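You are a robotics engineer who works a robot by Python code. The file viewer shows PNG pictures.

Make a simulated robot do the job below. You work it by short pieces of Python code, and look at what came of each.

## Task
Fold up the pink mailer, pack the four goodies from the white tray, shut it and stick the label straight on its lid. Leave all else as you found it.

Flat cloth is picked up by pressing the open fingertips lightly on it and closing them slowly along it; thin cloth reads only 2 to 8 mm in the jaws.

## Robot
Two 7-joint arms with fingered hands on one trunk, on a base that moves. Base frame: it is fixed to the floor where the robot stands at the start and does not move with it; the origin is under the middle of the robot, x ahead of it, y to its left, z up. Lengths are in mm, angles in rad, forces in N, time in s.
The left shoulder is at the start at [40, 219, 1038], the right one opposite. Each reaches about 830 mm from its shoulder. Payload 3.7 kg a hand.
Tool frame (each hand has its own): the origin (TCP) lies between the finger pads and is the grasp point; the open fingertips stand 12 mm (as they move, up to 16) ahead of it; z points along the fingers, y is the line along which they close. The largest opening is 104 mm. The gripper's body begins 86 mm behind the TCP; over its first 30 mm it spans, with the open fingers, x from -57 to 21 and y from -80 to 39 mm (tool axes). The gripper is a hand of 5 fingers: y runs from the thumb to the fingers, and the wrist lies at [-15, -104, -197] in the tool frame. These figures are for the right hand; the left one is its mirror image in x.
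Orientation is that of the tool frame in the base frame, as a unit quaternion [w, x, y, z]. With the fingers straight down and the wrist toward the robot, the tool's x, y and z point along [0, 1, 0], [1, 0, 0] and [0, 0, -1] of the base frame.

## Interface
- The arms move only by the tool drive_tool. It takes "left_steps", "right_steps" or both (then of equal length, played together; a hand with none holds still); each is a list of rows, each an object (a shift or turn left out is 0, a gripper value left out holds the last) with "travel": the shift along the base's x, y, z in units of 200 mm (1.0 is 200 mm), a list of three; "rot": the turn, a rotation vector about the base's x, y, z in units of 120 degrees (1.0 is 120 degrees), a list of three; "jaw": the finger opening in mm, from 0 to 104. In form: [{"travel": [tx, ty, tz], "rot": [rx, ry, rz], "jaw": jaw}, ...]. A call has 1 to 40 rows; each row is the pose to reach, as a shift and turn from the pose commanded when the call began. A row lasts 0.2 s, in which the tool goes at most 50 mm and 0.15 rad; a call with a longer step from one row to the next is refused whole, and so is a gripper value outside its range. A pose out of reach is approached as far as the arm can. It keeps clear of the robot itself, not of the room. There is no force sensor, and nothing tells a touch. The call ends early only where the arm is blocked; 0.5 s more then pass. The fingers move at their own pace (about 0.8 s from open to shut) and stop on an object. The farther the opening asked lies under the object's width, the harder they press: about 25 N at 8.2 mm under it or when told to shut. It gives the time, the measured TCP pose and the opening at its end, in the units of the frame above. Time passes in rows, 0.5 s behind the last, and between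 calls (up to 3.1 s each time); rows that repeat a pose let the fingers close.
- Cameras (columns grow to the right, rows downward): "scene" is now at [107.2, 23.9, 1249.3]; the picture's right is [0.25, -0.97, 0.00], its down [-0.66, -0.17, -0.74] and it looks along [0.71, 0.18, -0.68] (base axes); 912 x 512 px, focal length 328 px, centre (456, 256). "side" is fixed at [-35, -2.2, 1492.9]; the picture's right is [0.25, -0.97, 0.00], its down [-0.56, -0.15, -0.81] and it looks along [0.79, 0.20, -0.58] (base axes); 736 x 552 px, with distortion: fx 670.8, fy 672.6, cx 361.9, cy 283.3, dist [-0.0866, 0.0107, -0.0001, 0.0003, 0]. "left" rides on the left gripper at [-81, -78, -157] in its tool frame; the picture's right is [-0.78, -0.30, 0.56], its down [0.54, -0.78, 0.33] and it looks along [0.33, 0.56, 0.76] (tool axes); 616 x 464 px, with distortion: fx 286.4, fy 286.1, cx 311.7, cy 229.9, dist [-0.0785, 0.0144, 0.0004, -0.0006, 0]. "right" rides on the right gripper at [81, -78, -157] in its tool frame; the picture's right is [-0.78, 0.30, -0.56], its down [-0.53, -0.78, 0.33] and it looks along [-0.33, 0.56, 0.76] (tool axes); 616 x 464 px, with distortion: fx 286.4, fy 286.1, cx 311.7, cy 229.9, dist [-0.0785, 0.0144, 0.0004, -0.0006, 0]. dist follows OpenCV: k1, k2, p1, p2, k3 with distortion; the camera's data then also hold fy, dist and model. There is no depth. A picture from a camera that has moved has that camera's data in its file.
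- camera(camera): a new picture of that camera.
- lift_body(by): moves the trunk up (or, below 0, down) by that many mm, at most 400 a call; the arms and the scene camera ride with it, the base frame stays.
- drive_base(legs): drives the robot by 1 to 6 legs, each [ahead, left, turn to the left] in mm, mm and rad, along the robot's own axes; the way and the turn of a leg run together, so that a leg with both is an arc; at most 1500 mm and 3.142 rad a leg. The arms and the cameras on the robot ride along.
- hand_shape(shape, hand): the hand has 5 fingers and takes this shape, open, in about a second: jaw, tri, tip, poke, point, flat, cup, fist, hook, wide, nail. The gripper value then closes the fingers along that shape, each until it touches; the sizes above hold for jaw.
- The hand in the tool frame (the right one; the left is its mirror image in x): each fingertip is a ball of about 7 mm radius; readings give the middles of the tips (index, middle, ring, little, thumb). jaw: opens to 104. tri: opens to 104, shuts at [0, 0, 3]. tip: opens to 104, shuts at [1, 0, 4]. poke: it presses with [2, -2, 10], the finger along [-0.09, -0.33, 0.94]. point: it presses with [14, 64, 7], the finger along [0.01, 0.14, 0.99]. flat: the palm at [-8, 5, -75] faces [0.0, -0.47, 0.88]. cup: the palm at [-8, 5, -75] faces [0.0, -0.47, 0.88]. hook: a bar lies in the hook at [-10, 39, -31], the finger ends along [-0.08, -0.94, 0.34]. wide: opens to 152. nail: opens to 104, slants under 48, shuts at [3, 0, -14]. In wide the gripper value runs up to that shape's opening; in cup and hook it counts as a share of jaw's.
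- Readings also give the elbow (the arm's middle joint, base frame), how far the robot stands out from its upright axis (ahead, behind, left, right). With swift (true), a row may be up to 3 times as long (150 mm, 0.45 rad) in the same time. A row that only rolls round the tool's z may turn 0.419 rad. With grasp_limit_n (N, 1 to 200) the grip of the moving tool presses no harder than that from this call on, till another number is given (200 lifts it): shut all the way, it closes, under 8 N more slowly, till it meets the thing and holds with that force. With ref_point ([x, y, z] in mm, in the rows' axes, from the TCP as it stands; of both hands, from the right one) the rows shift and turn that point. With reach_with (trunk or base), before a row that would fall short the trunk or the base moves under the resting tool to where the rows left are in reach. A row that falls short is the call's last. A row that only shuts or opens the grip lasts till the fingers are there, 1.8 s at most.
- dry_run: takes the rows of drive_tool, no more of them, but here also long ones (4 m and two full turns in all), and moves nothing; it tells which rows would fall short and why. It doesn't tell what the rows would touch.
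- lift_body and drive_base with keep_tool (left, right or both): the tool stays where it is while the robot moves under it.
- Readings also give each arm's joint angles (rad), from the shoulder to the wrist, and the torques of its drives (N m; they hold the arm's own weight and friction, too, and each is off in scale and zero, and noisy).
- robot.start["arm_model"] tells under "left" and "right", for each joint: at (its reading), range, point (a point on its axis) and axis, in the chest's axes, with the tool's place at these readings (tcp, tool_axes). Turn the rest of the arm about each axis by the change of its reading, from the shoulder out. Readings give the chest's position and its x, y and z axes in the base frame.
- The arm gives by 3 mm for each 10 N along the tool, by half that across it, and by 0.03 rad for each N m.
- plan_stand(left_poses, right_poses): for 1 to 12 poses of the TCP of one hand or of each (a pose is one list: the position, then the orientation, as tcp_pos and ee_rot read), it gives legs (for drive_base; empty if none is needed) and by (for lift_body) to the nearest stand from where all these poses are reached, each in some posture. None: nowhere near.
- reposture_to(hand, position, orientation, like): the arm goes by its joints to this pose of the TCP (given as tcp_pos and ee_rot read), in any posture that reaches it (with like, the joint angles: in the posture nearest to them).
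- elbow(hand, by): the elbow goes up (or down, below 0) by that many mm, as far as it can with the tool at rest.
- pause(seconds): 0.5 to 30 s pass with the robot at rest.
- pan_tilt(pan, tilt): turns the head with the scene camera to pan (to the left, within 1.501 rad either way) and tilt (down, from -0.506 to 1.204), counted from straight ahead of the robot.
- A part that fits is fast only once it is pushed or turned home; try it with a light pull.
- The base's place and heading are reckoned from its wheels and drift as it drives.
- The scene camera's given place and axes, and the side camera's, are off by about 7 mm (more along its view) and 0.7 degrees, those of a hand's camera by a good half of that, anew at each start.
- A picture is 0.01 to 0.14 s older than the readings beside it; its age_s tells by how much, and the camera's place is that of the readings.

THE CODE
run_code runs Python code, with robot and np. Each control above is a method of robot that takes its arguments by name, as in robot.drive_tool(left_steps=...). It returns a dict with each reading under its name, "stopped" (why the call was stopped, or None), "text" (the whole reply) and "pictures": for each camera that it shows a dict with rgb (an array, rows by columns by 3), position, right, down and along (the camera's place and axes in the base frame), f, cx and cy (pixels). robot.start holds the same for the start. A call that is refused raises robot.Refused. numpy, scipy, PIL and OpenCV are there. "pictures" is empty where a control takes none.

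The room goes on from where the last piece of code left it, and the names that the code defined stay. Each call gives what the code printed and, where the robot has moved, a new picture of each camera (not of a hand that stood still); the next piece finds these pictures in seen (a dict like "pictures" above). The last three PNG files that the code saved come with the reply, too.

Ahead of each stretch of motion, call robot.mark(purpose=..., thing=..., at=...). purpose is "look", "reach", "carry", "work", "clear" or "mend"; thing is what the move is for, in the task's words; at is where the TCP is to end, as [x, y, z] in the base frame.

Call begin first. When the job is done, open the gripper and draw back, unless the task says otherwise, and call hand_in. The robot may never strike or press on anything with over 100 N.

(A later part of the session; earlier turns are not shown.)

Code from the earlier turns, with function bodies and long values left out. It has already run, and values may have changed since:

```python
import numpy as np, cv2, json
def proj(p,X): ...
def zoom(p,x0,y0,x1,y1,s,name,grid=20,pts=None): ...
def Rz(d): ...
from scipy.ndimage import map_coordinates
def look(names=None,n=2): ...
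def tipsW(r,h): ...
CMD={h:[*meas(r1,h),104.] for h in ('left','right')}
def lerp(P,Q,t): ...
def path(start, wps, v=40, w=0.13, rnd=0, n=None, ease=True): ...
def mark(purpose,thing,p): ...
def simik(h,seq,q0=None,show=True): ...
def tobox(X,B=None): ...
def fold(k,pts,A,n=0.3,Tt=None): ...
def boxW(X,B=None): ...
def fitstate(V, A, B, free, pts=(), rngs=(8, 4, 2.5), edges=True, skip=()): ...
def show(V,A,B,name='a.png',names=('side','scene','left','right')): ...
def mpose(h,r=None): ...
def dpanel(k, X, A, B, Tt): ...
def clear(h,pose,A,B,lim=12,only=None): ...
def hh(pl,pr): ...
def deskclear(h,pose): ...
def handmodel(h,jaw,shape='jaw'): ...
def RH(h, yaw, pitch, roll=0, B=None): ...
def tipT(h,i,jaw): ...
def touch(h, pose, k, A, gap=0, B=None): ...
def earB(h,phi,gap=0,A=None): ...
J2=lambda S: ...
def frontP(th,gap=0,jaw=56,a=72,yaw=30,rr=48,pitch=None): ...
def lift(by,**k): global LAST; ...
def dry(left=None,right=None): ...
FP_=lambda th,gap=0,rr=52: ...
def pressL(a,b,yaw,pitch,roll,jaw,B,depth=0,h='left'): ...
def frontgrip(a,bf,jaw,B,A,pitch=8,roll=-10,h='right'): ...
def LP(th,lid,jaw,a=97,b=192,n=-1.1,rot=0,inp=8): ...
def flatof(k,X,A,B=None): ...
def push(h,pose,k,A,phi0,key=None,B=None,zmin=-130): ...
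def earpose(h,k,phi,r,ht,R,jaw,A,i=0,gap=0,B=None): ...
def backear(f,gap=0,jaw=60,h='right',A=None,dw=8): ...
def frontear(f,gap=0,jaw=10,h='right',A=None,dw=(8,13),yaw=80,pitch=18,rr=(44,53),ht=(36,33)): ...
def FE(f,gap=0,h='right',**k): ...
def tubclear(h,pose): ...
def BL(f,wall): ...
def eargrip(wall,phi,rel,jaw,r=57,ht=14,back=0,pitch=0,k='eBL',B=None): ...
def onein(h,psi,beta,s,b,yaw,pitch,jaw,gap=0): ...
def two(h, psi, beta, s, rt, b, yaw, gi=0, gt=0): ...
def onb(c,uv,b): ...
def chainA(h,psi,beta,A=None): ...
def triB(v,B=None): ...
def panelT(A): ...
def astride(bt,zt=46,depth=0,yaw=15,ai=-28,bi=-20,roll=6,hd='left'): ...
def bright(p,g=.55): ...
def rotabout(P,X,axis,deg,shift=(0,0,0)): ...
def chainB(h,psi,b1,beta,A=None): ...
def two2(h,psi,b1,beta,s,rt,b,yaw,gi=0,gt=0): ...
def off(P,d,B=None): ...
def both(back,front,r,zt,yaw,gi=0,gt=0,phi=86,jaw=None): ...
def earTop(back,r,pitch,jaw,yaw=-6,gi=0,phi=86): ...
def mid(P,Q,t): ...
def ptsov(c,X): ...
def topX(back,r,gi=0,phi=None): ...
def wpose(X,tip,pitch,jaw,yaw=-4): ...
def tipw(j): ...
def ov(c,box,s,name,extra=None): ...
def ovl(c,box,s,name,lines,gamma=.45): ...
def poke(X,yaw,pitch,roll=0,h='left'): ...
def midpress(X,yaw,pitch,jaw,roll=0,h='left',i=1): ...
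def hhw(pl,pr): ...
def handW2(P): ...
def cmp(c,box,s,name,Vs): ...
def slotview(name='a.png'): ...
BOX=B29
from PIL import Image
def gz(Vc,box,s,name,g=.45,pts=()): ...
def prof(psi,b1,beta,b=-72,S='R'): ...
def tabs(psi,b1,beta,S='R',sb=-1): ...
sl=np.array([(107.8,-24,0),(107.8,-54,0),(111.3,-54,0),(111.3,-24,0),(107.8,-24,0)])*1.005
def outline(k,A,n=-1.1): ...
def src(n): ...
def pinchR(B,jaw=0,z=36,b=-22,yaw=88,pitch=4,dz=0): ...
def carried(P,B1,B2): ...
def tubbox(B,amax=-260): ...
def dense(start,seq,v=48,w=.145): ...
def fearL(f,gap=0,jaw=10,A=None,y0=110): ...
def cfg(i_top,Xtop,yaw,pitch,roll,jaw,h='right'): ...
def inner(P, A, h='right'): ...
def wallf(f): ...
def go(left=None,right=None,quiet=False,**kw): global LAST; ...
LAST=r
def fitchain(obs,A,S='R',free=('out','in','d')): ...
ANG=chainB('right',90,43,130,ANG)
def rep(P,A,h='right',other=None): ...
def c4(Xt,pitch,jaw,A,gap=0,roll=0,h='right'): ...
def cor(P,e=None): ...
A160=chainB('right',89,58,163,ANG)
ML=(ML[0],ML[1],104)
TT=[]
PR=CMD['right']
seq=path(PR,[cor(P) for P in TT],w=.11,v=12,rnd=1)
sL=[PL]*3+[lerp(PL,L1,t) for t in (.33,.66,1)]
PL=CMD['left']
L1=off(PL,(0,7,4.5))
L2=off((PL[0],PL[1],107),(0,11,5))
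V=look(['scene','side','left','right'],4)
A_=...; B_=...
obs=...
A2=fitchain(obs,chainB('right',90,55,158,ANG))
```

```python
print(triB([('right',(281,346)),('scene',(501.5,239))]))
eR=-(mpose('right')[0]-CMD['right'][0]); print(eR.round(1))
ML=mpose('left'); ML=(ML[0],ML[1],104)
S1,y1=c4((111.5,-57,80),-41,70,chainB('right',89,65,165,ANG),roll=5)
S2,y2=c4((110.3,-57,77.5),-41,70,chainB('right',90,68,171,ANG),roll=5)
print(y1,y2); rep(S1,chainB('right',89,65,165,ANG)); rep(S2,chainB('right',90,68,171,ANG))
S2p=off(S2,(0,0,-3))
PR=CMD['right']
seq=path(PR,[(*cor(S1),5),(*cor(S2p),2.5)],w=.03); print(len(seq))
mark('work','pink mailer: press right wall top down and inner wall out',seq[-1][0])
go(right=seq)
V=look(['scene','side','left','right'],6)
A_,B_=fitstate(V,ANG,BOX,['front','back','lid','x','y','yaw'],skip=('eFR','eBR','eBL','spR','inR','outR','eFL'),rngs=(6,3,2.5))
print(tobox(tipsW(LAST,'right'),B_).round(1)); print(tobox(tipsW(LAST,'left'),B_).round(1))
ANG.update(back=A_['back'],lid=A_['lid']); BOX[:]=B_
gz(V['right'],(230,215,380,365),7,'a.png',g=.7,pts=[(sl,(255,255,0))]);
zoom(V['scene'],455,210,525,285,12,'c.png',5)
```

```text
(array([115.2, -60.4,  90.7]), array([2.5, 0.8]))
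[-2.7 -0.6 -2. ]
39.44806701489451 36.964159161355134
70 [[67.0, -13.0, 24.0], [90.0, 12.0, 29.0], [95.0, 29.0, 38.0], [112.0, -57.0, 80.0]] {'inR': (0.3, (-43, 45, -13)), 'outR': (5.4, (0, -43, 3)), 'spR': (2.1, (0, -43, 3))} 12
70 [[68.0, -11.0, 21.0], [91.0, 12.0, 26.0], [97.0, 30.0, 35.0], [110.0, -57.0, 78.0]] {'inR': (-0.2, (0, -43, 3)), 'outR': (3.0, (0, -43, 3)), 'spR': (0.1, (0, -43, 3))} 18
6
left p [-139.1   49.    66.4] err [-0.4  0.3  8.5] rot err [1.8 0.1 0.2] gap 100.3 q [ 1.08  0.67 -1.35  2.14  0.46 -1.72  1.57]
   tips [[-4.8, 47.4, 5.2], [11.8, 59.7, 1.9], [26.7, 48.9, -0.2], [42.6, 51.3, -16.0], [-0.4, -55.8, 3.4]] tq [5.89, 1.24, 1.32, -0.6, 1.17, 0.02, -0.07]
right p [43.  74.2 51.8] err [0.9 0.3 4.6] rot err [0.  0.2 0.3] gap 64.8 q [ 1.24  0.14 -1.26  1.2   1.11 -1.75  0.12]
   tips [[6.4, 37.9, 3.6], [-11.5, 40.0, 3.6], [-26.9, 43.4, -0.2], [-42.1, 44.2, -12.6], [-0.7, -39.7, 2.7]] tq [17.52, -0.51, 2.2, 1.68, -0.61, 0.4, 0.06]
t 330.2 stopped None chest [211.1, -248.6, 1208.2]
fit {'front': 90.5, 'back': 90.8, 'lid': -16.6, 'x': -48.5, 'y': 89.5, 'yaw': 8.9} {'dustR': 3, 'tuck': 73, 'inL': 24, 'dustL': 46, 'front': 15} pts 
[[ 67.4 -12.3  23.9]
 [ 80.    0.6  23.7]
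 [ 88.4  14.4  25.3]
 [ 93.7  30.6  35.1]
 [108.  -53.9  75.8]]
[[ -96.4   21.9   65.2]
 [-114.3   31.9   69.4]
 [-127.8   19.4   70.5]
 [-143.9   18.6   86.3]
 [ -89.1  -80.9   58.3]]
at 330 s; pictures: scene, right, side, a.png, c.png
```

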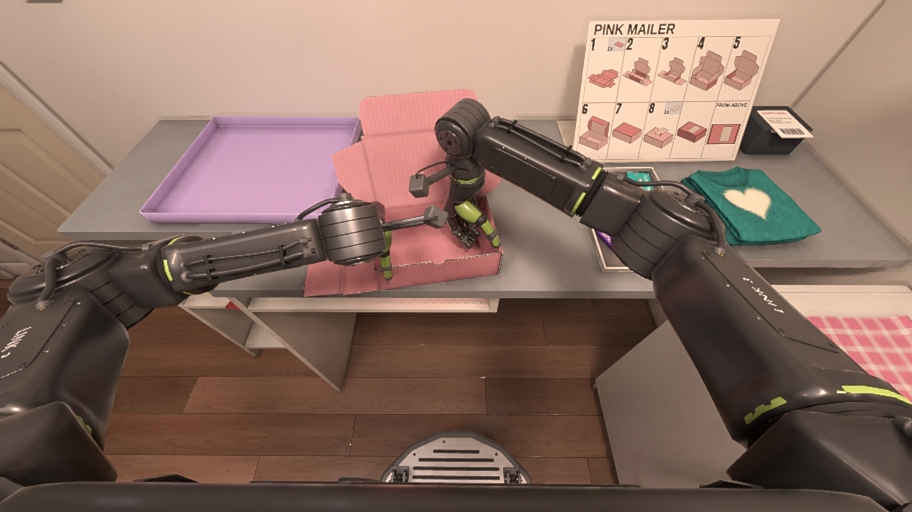

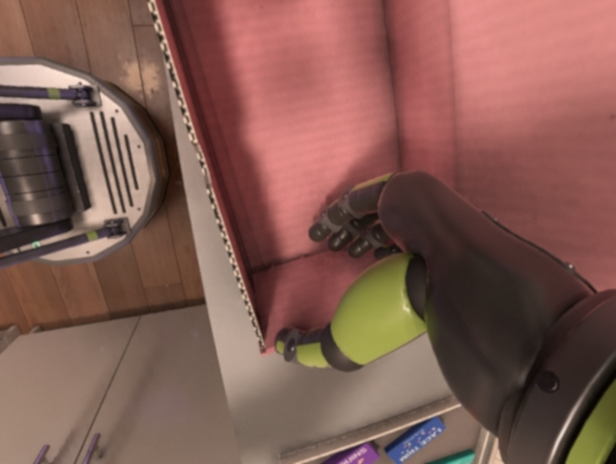

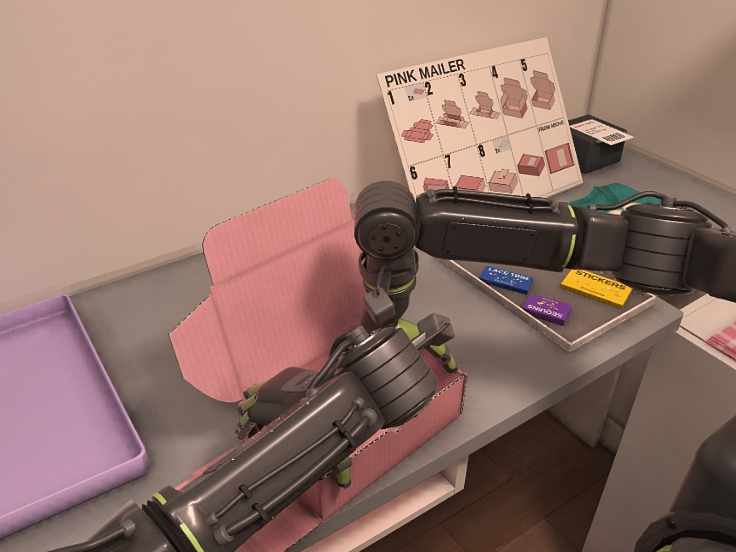

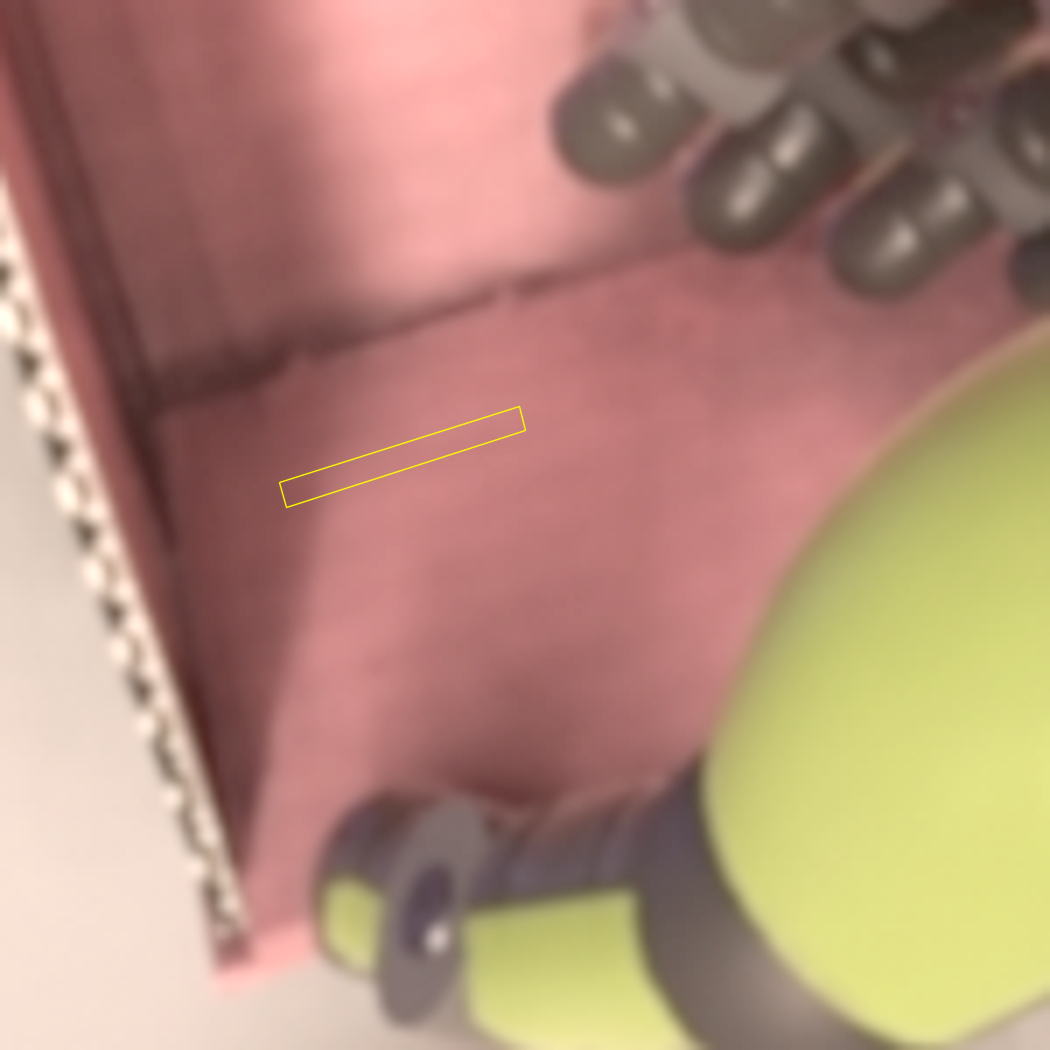

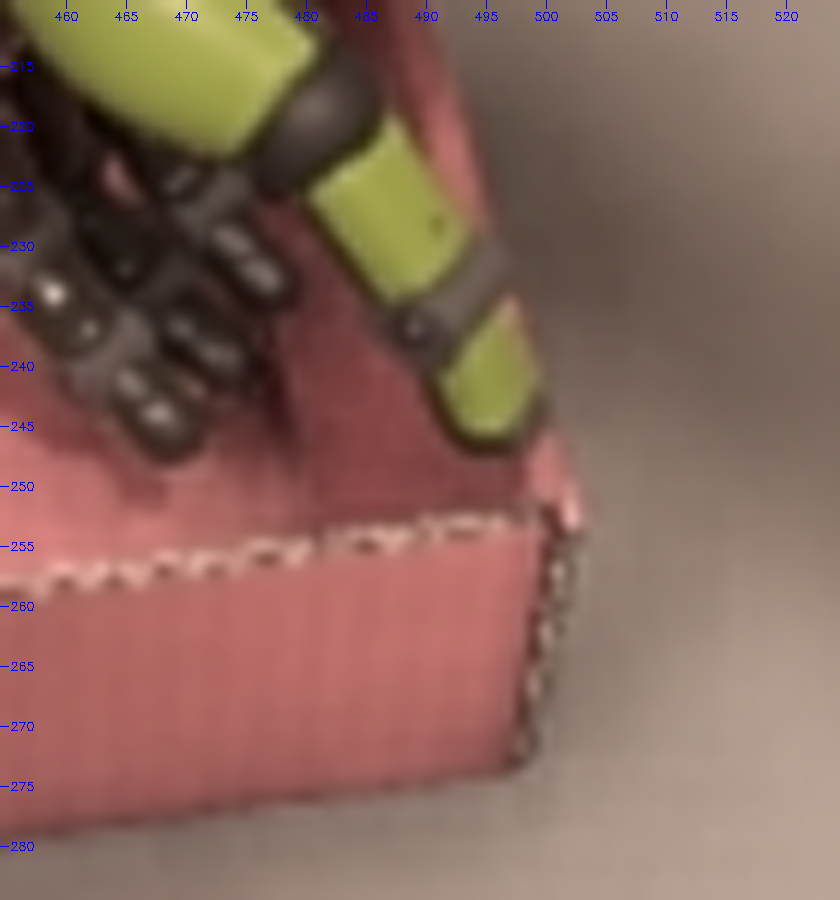

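```python
def thumbpose(Xt,yaw,pitch=-41,roll=5,jaw=70,h='right'): return cfg(4,Xt,yaw,pitch,roll,jaw,h)
PR=CMD['right']
Xt0=tobox(PR[0]+PR[1]@tipT('right',4,70)); print(Xt0.round(1))
yw0=np.degrees(np.arctan2(*(Rz(BOX[1]).T@PR[1][:,1])[[0,1]]*[-1,1])); print(yw0)
Q1=off(PR,(2,0,4)); Q2=off(PR,(5.5,0,3.5)); Q3=off(PR,(4.5,0,-0.5))
Xt=boxW(Xt0+[4,0,-1.5]).ravel()
Q4=rotabout(off(PR,(4,0,-1.5)),Xt,(0,0,1),-3.0)
print([tobox(q[0]+q[1]@tipT('right',3,70)).round(1) for q in (PR,Q2,Q4)])
seq=[Q1,Q2,Q3,lerp(Q3,Q4,.33),lerp(Q3,Q4,.66),Q4]
mark('work','pink mailer: press right wall top down and inner wall out',seq[-1][0])
go(right=seq)
V=look(['scene','side','left','right'],6)
A_,B_=fitstate(V,ANG,BOX,['front','back','lid','x','y','yaw'],skip=('eFR','eBR','eBL','spR','inR','outR','eFL'),rngs=(6,3,2.5))
print(tobox(tipsW(LAST,'right'),B_).round(1)); print(tobox(tipsW(LAST,'left'),B_).round(1))
ANG.update(back=A_['back'],lid=A_['lid']); BOX[:]=B_
gz(V['right'],(230,215,380,365),7,'a.png',g=.7,pts=[(sl,(255,255,0))]);
zoom(V['scene'],455,210,525,285,12,'c.png',5)
```

```text
[107.5 -56.1  72.5]
37.088492587142476
[array([94.1, 30.5, 30.2]), array([99.6, 30.5, 33.7]), array([102.7,  31.1,  28.7])]
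left p [-139.2   49.2   66.4] err [-0.5  0.5  8.5] rot err [1.8 0.1 0.2] gap 100.3 q [ 1.08  0.67 -1.35  2.14  0.46 -1.73  1.57]
   tips [[-4.8, 47.4, 5.2], [11.8, 59.7, 1.9], [26.7, 48.9, -0.2], [42.6, 51.3, -16.0], [-0.4, -55.8, 3.4]] tq [6.09, 1.41, 1.54, -0.32, 1.13, -0.01, -0.02]
right p [47.9 77.1 49.7] err [0.6 1.4 4. ] rot err [-0.2  0.1  0.3] gap 66.5 q [ 1.23  0.15 -1.25  1.18  1.11 -1.75  0.14]
   tips [[6.4, 37.9, 3.6], [-11.4, 38.3, 4.6], [-27.3, 32.6, 0.3], [-41.0, 38.3, -13.3], [0.5, -43.8, 3.0]] tq [17.79, 0.31, 2.39, 1.25, -0.88, -0.04, 0.24]
t 331.6 stopped None chest [211.2, -248.3, 1208.2]
fit {'front': 90.8, 'back': 90.8, 'lid': -16.5, 'x': -48.4, 'y': 89.6, 'yaw': 8.9} {'dustR': 3, 'tuck': 76, 'inL': 24, 'dustL': 46, 'front': 30} pts 
[[ 73.5  -9.4  21.7]
 [ 87.9   1.2  21.8]
 [101.    9.5  29.8]
 [103.4  28.1  37.1]
 [112.8 -56.3  76.2]]
[[ -96.5   22.    65.2]
 [-114.4   32.1   69.4]
 [-127.9   19.5   70.5]
 [-144.    18.8   86.3]
 [ -89.2  -80.8   58.3]]
at 332 s; pictures: scene, right, side, a.png, c.png
```

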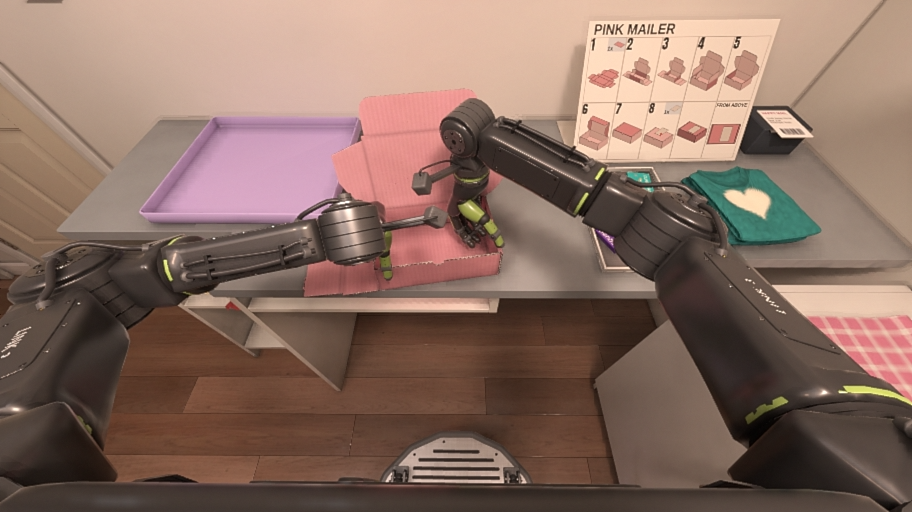

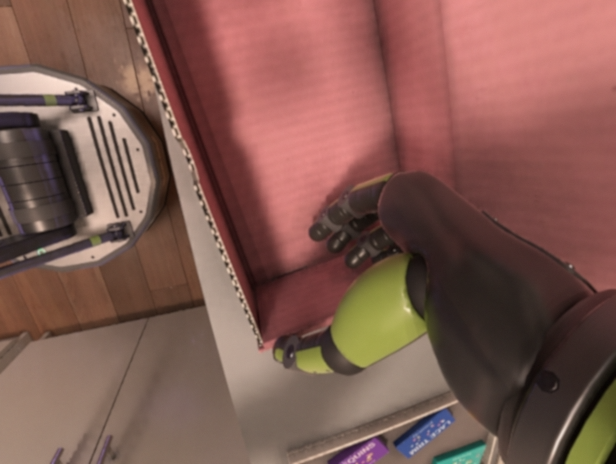

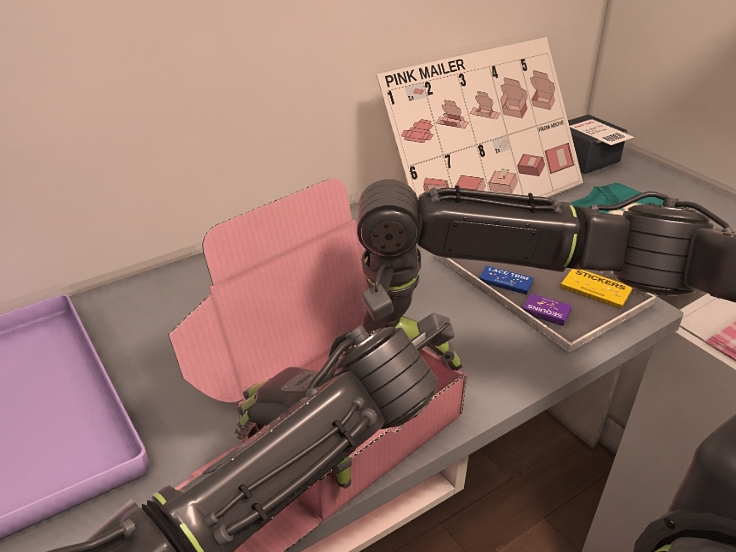

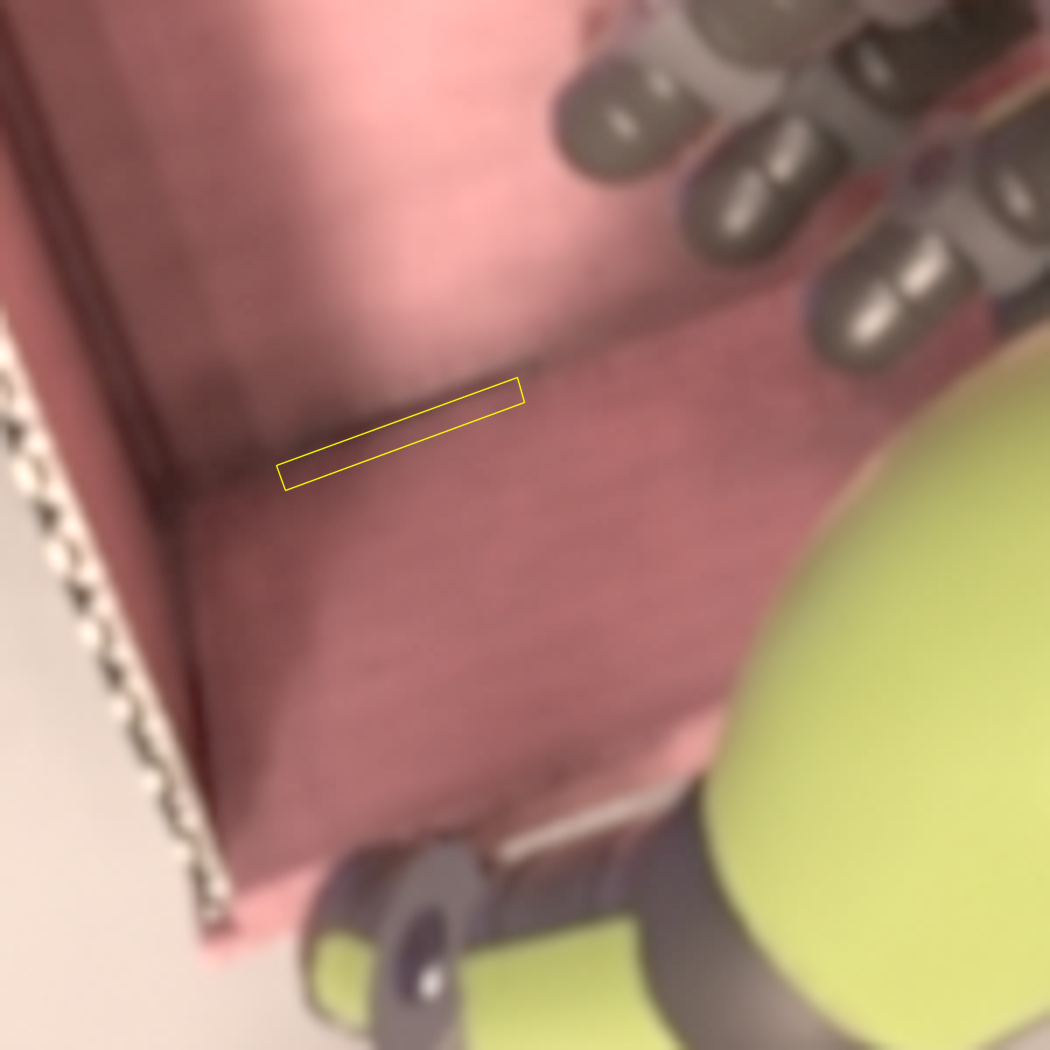

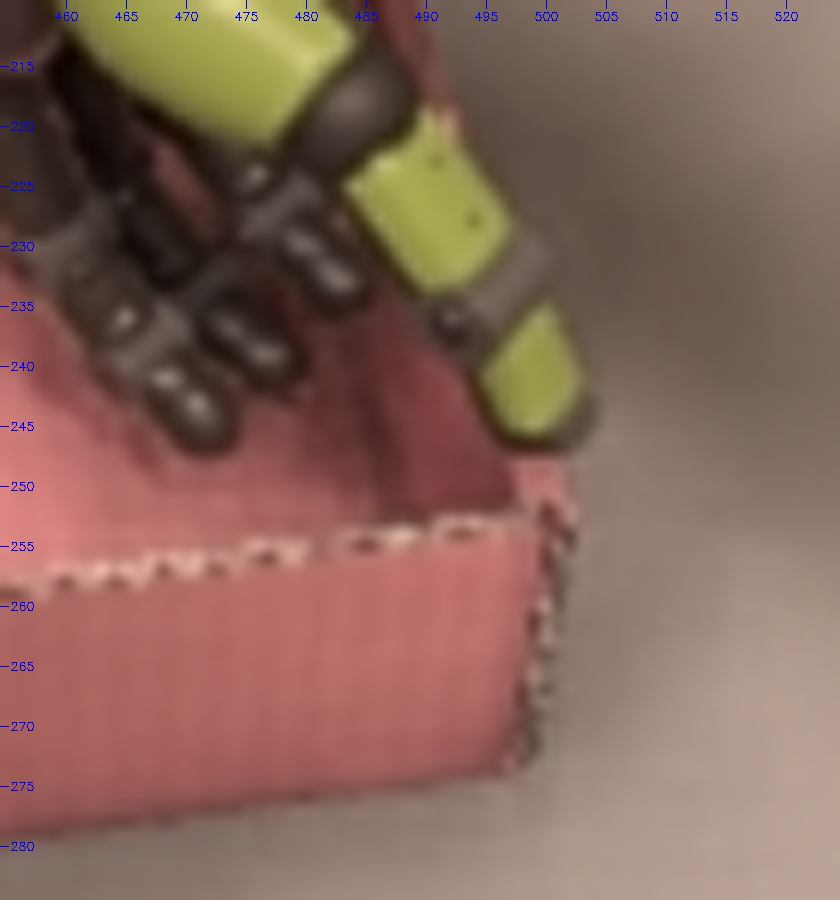

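```python
V0=V
PR=CMD['right']
Q1=off(PR,(-2,0,-6))
mark('work','pink mailer: press right wall top home',Q1[0])
go(right=[lerp(PR,Q1,.5),Q1,Q1])
V1=look(['right','scene'],6)
print(tobox(tipsW(LAST,'right')).round(1))
Q2=off(PR,(-3,0,6)); Q3=off(PR,(-9,0,16))
mark('clear','pink mailer: let go of the right wall',Q3[0])
go(right=[lerp(Q1,Q2,.5),Q2,Q3])
V=look(['scene','side','left','right'],8)
print(tobox(tipsW(LAST,'right')).round(1))
def slotz(V_,c,X=(109,-39,0),r=32,s=9,g=.8):
    c0=proj(V_[c],boxW(X))[0].astype(int); im=V_[c]['rgb']; x0=np.clip(c0[0]-r,0,im.shape[1]-2*r); y0=np.clip(c0[1]-r*2//3,0,im.shape[0]-r*4//3)
    return gz(V_[c],(x0,y0,x0+2*r,y0+r*4//3),s,None,g=g)
Image.fromarray(np.vstack([slotz(v,'right') for v in (V0,V1,V)])).save('a.png')
```

```text
left p [-139.    48.9   66.4] err [-0.4  0.2  8.5] rot err [1.9 0.3 0.2] gap 100.2 q [ 1.08  0.67 -1.35  2.14  0.46 -1.72  1.57]
   tips [[-5.5, 48.9, 6.3], [11.8, 59.7, 1.9], [26.7, 48.9, -0.2], [42.6, 51.3, -16.0], [-0.4, -55.8, 3.4]] tq [5.89, 1.28, 1.48, -0.91, 1.15, 0.1, -0.05]
right p [46.3 76.6 45.7] err [1.  1.2 6. ] rot err [-0.1 -0.   0.1] gap 68.1 q [ 1.23  0.14 -1.26  1.17  1.1  -1.75  0.14]
   tips [[6.4, 37.9, 3.6], [-11.4, 38.3, 4.6], [-27.3, 32.6, 0.3], [-41.8, 36.7, -12.3], [-2.4, -46.3, 2.4]] tq [15.96, -0.9, 1.39, 0.99, -0.39, 0.59, 0.19]
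t 332.3 stopped None chest [211.1, -248.7, 1208.3]
[[ 72.   -9.5  17.7]
 [ 86.4   1.1  17.8]
 [ 99.5   9.3  25.8]
 [103.7  26.8  33.6]
 [114.1 -56.1  74.5]]
left p [-139.    49.1   66.4] err [-0.3  0.4  8.5] rot err [1.9 0.3 0.2] gap 100.2 q [ 1.08  0.67 -1.35  2.14  0.46 -1.73  1.57]
   tips [[-5.5, 48.9, 6.3], [11.8, 59.7, 1.9], [26.7, 48.9, -0.2], [42.6, 51.3, -16.0], [-0.2, -57.1, 3.4]] tq [6.04, 1.62, 1.32, -0.61, 1.12, -0.05, -0.01]
right p [39.7 74.4 62.7] err [1.4 0.  1. ] rot err [-0.1  0.2 -0.2] gap 71.6 q [ 1.27  0.14 -1.28  1.19  1.15 -1.76  0.18]
   tips [[5.5, 42.5, 3.7], [-11.1, 42.1, 3.4], [-28.5, 45.0, 0.5], [-41.4, 43.8, -13.2], [-0.3, -42.9, 3.7]] tq [19.56, -1.09, 2.74, 1.48, -0.56, 0.25, 0.0]
t 334.1 stopped None chest [211.8, -248.9, 1208.3]
[[ 64.   -7.3  31.7]
 [ 77.2   2.6  33.2]
 [ 88.6  16.4  34.6]
 [ 93.5  30.2  46.5]
 [104.7 -57.2  88. ]]
at 334 s; pictures: scene, right, side, a.png
```

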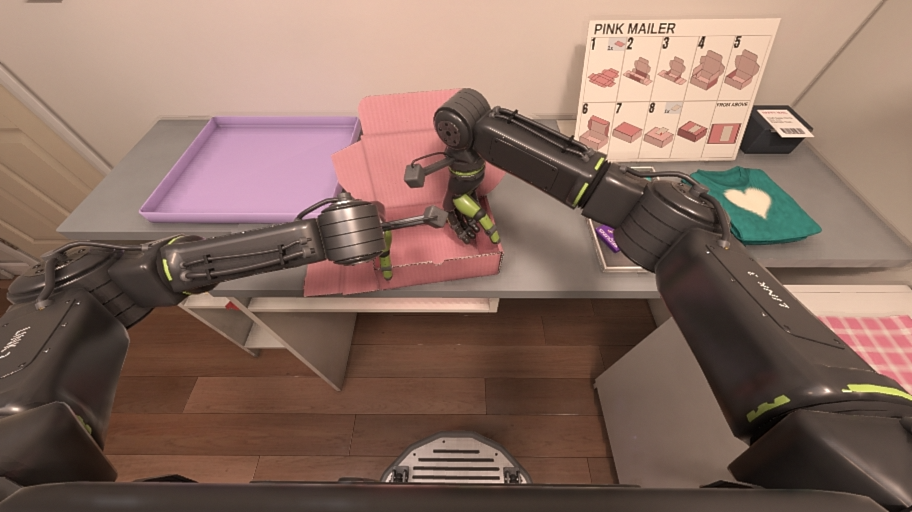

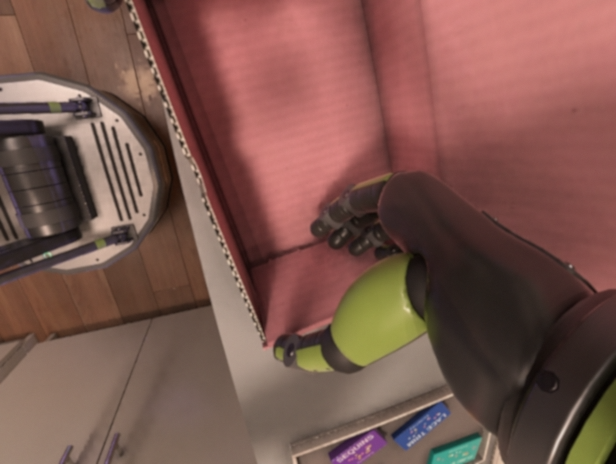

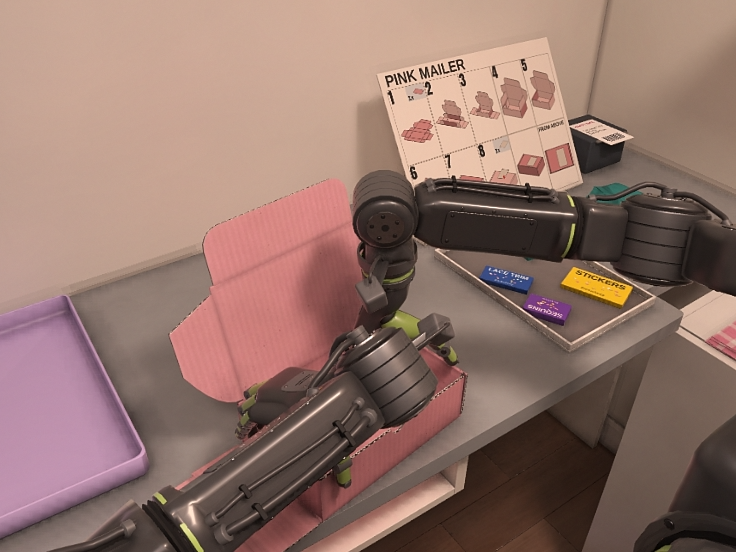

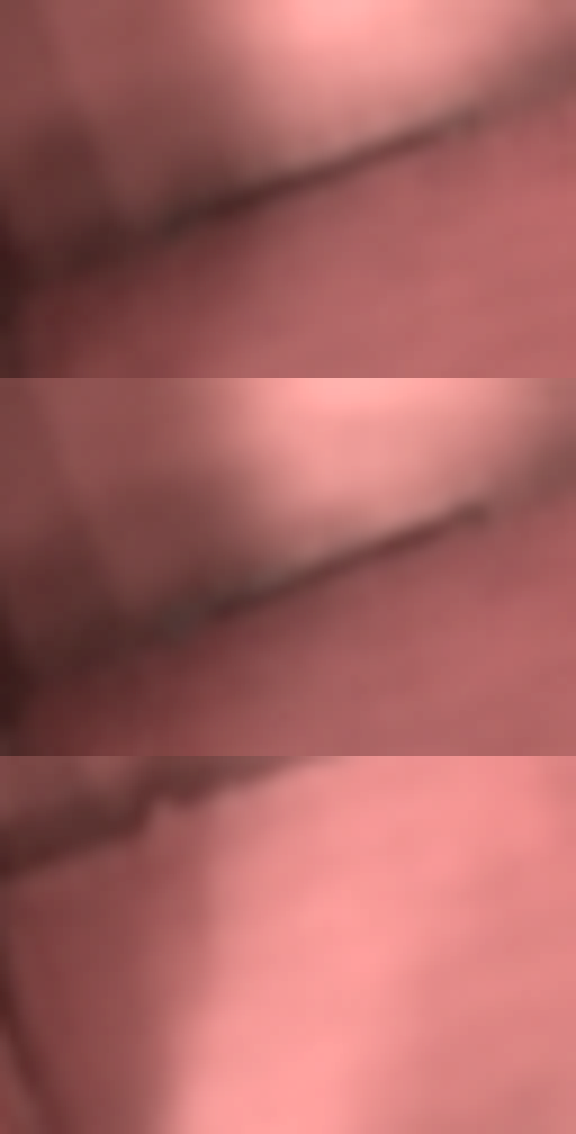

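```python
PR=CMD['right']
G=Q4
Xl=G[0]+G[1]@tipT('right',3,70)
G2=rotabout(G,Xl,(0,0,1),-1.4)
print([tobox(q[0]+q[1]@tipT('right',i,70)).round(1) for q in (G,G2) for i in (3,4)])
Xt=G2[0]+G2[1]@tipT('right',4,70)
Ga=off(rotabout(G2,Xt,(0,0,1),4.5),(0.5,0,8)); Gb=off(rotabout(G2,Xt,(0,0,1),4.0),(0,0,0))
Gp=off(G2,(-2.5,0,-10))
seq=[lerp(PR,Ga,.6),Ga,lerp(Ga,Gb,.6),Gb,lerp(Gb,G2,.33),lerp(Gb,G2,.66),G2,lerp(G2,Gp,.5),Gp,Gp]
mark('mend','pink mailer: press right wall home again',Gp[0])
go(right=seq)
V1=look(['right','scene','left'],8)
print(tobox(tipsW(LAST,'right')).round(1))
Image.fromarray(np.vstack([slotz(v,'right',s=14) for v in (V1,)])).save('a.png')
zoom(V1['scene'],470,220,520,280,16,'c.png',5)
```

```text
[array([102.6,  30.9,  28.7]), array([111.4, -56.2,  71. ]), array([102.6,  30.9,  28.7]), array([109.3, -56.4,  71. ])]
left p [-139.    48.9   66.3] err [-0.4  0.2  8.4] rot err [1.9 0.3 0.2] gap 100.1 q [ 1.08  0.67 -1.35  2.14  0.46 -1.72  1.57]
   tips [[-5.1, 49.3, 5.0], [11.8, 59.7, 1.9], [26.7, 48.9, -0.2], [42.6, 51.3, -16.0], [-0.4, -56.2, 3.1]] tq [6.26, 1.28, 1.15, -0.45, 1.09, -0.08, 0.0]
right p [45.2 78.8 43.7] err [1.9 3.4 8. ] rot err [-0.4 -0.5  0.3] gap 74.0 q [ 1.24  0.13 -1.29  1.14  1.13 -1.73  0.16]
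   tips [[5.5, 42.5, 3.7], [-11.1, 42.1, 3.4], [-27.3, 42.8, 0.1], [-42.2, 44.8, -13.2], [-2.0, -48.9, 1.8]] tq [13.14, -0.63, 0.86, 0.83, -0.13, 1.08, 0.26]
t 336.7 stopped None chest [210.7, -249.6, 1207.2]
[[ 70.8  -3.7  12.4]
 [ 84.1   6.   13.9]
 [ 95.5  17.7  17. ]
 [100.9  34.5  26.6]
 [113.1 -55.7  75. ]]
at 337 s; pictures: scene, right, side, a.png, c.png
```

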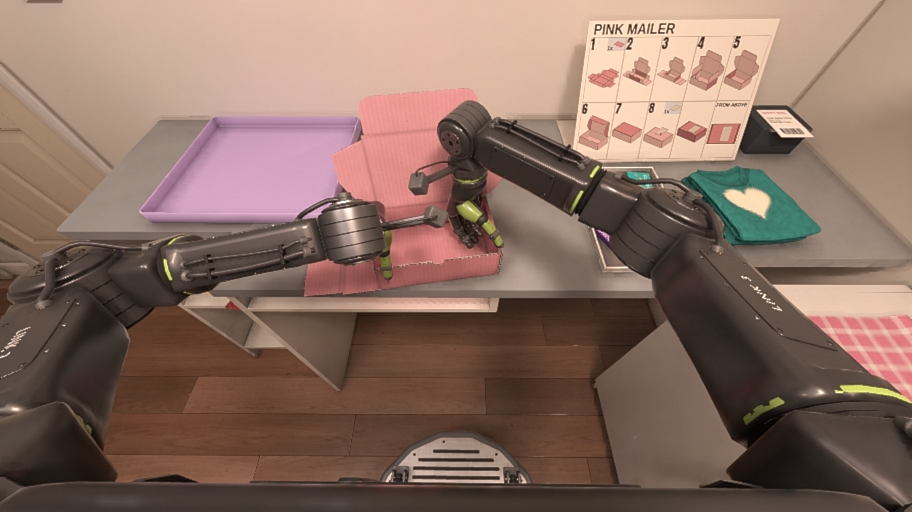

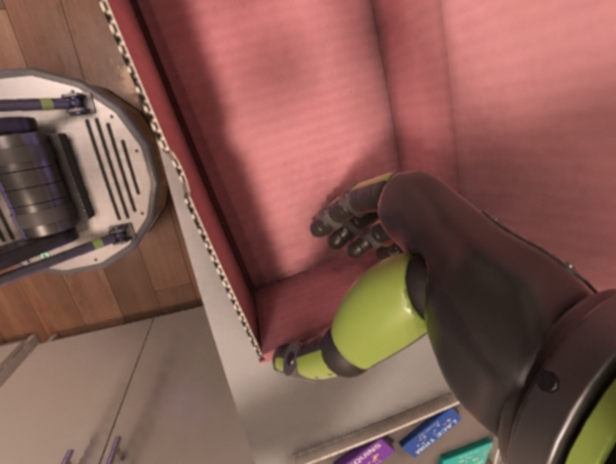

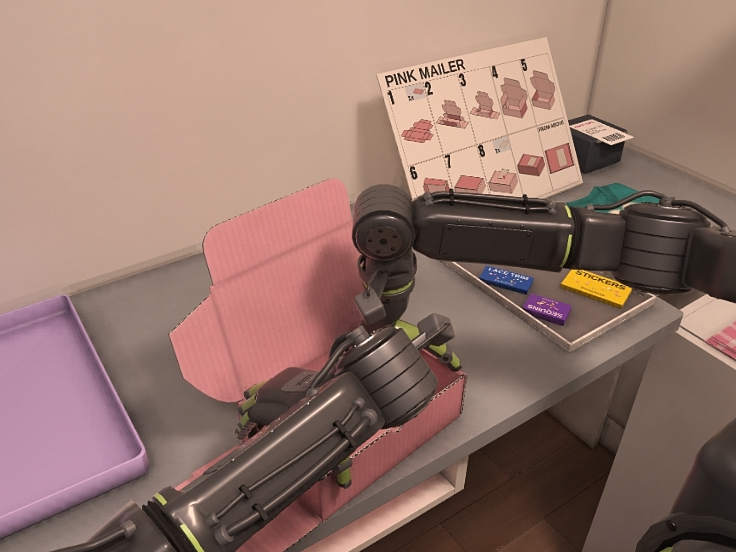

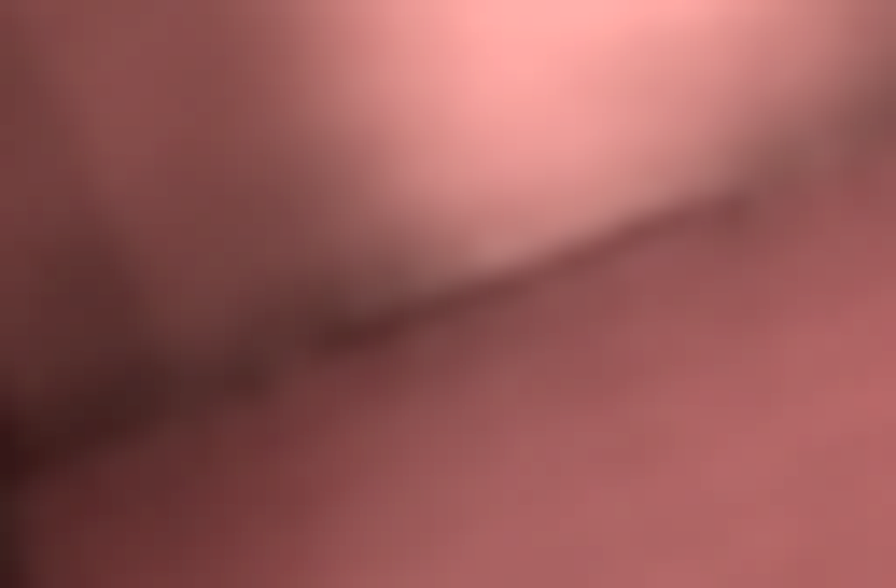

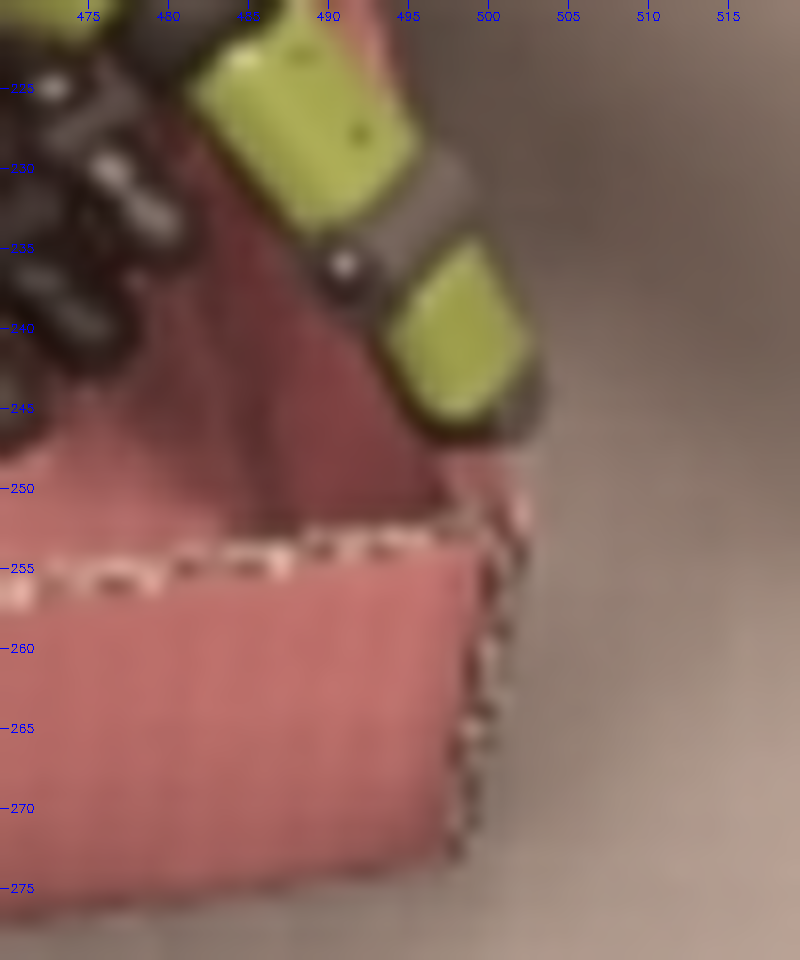

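```python
def profile(Vc,b0,b1,sa=1,aa=np.arange(100,118,.25)):
    bb=np.linspace(b0,b1,25); X=np.array([(sa*a,b,0) for a in aa for b in bb]); uv=proj(Vc,boxW(X))
    return aa,np.stack([map_coordinates(Vc['rgb'][...,k].astype(float),[uv[:,1],uv[:,0]],order=3).reshape(len(aa),-1).mean(1) for k in range(3)],1)
def orthoz(Vc,sa=1,b0=-72,b1=-10,a0=96,a1=120,s=14):
    bb=np.arange(b0,b1,1/s); aa=np.arange(a0,a1,1/s); A_,B__=np.meshgrid(aa,bb,indexing='ij'); uv=proj(Vc,boxW(np.c_[sa*A_.ravel(),B__.ravel(),0*A_.ravel()]))
    im=np.stack([map_coordinates(Vc['rgb'][...,k].astype(float),[uv[:,1],uv[:,0]],order=3).reshape(A_.shape) for k in range(3)],2)
    g=im[...,0]; ref=cv2.GaussianBlur(g[-6*s:].mean(0,keepdims=True),(0,0),s*1.5)
    im=np.clip(im/ref[...,None]*170,0,255).astype(np.uint8).copy()
    for a in (108.3,111.9): cv2.line(im,(0,int((a-a0)*s)),(30,int((a-a0)*s)),(0,255,0),1)
    return im
V1=look(['right'],16)
Image.fromarray(np.vstack([orthoz(V0['right']),orthoz(V1['right']),orthoz(V['right'],a0=78,a1=102)])).save('a.png')
```

```text
at 337 s; pictures: a.png
```

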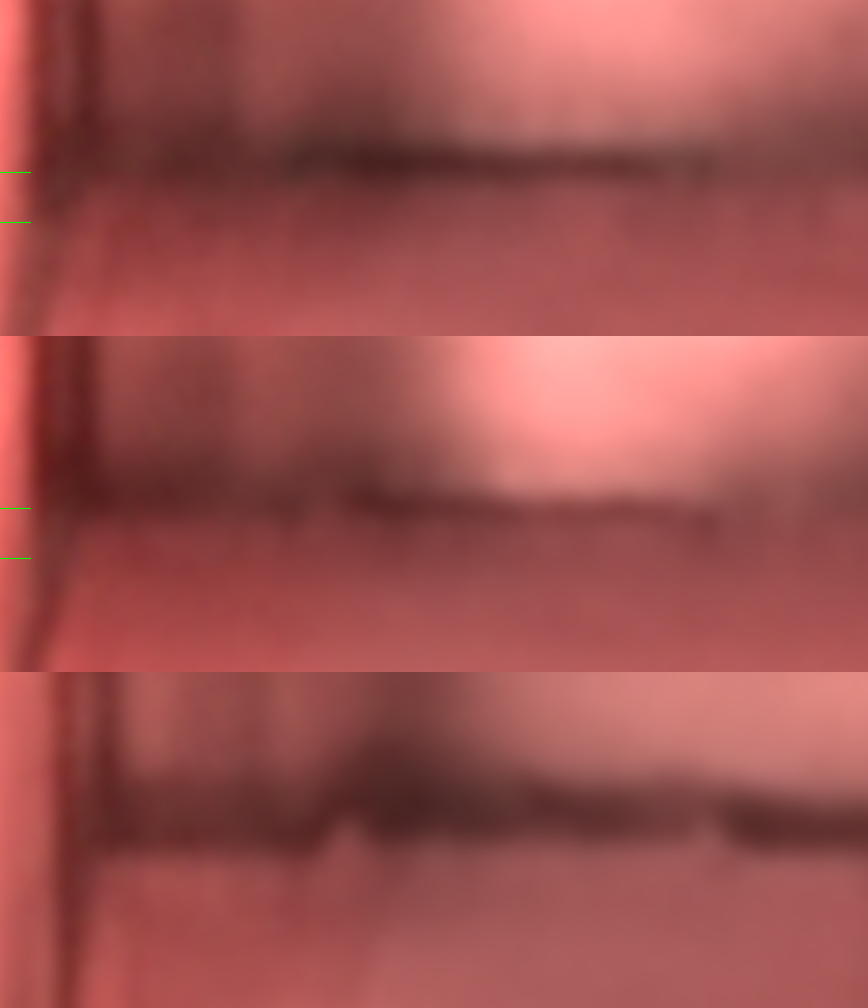

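```python
PR=CMD['right']
Xt=mpose('right')[0]+mpose('right')[1]@np.array(LAST['right_fingertips'][4])
F1=rotabout(PR,Xt,(0,0,1),5.5)
mark('clear','pink mailer: let go of the right wall',F1[0])
go(right=[lerp(PR,F1,.5),F1],quiet=True)
print(tobox(tipsW(LAST,'right')).round(1))
V2=look(['right'],12)
F2=off(F1,(2,0,10)); F3=off(F1,(2,0,19))
go(right=[lerp(F1,F2,.5),F2,F3])
print(tobox(tipsW(LAST,'right')).round(1))
V=look(['scene','side','left','right'],12)
Image.fromarray(np.vstack([orthoz(v['right']) for v in (V1,V2,V)])).save('a.png')
```

```text
[[ 68.3 -10.2  13.4]
 [ 80.8   0.7  15. ]
 [ 91.   13.3  18. ]
 [ 95.6  30.6  27.9]
 [113.  -56.6  73.9]]
left p [-139.    49.1   66.4] err [-0.3  0.4  8.5] rot err [1.8 0.5 0.2] gap 100.1 q [ 1.08  0.67 -1.35  2.14  0.46 -1.72  1.57]
   tips [[-6.0, 49.8, 4.7], [11.8, 59.7, 1.9], [26.7, 48.9, -0.2], [42.6, 51.3, -16.0], [-0.1, -56.9, 2.3]] tq [6.12, 1.5, 1.46, -0.28, 1.08, -0.17, 0.02]
right p [46.5 74.6 58.6] err [3.4 1.7 3.9] rot err [-0.3 -0.3  0. ] gap 60.3 q [ 1.27  0.15 -1.31  1.2   1.16 -1.74  0.11]
   tips [[5.5, 42.5, 3.7], [-11.1, 42.1, 3.4], [-27.3, 42.8, 0.1], [-42.7, 45.0, -12.7], [5.2, -29.4, 2.6]] tq [17.93, -0.66, 2.6, 1.55, -0.43, 0.86, 0.2]
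t 338.7 stopped None chest [211.3, -249.3, 1207.9]
[[ 69.4  -9.9  27.4]
 [ 81.9   1.   28.9]
 [ 92.1  13.7  32. ]
 [ 96.5  31.1  41.1]
 [102.5 -51.5  75.8]]
at 339 s; pictures: scene, right, side, a.png
```

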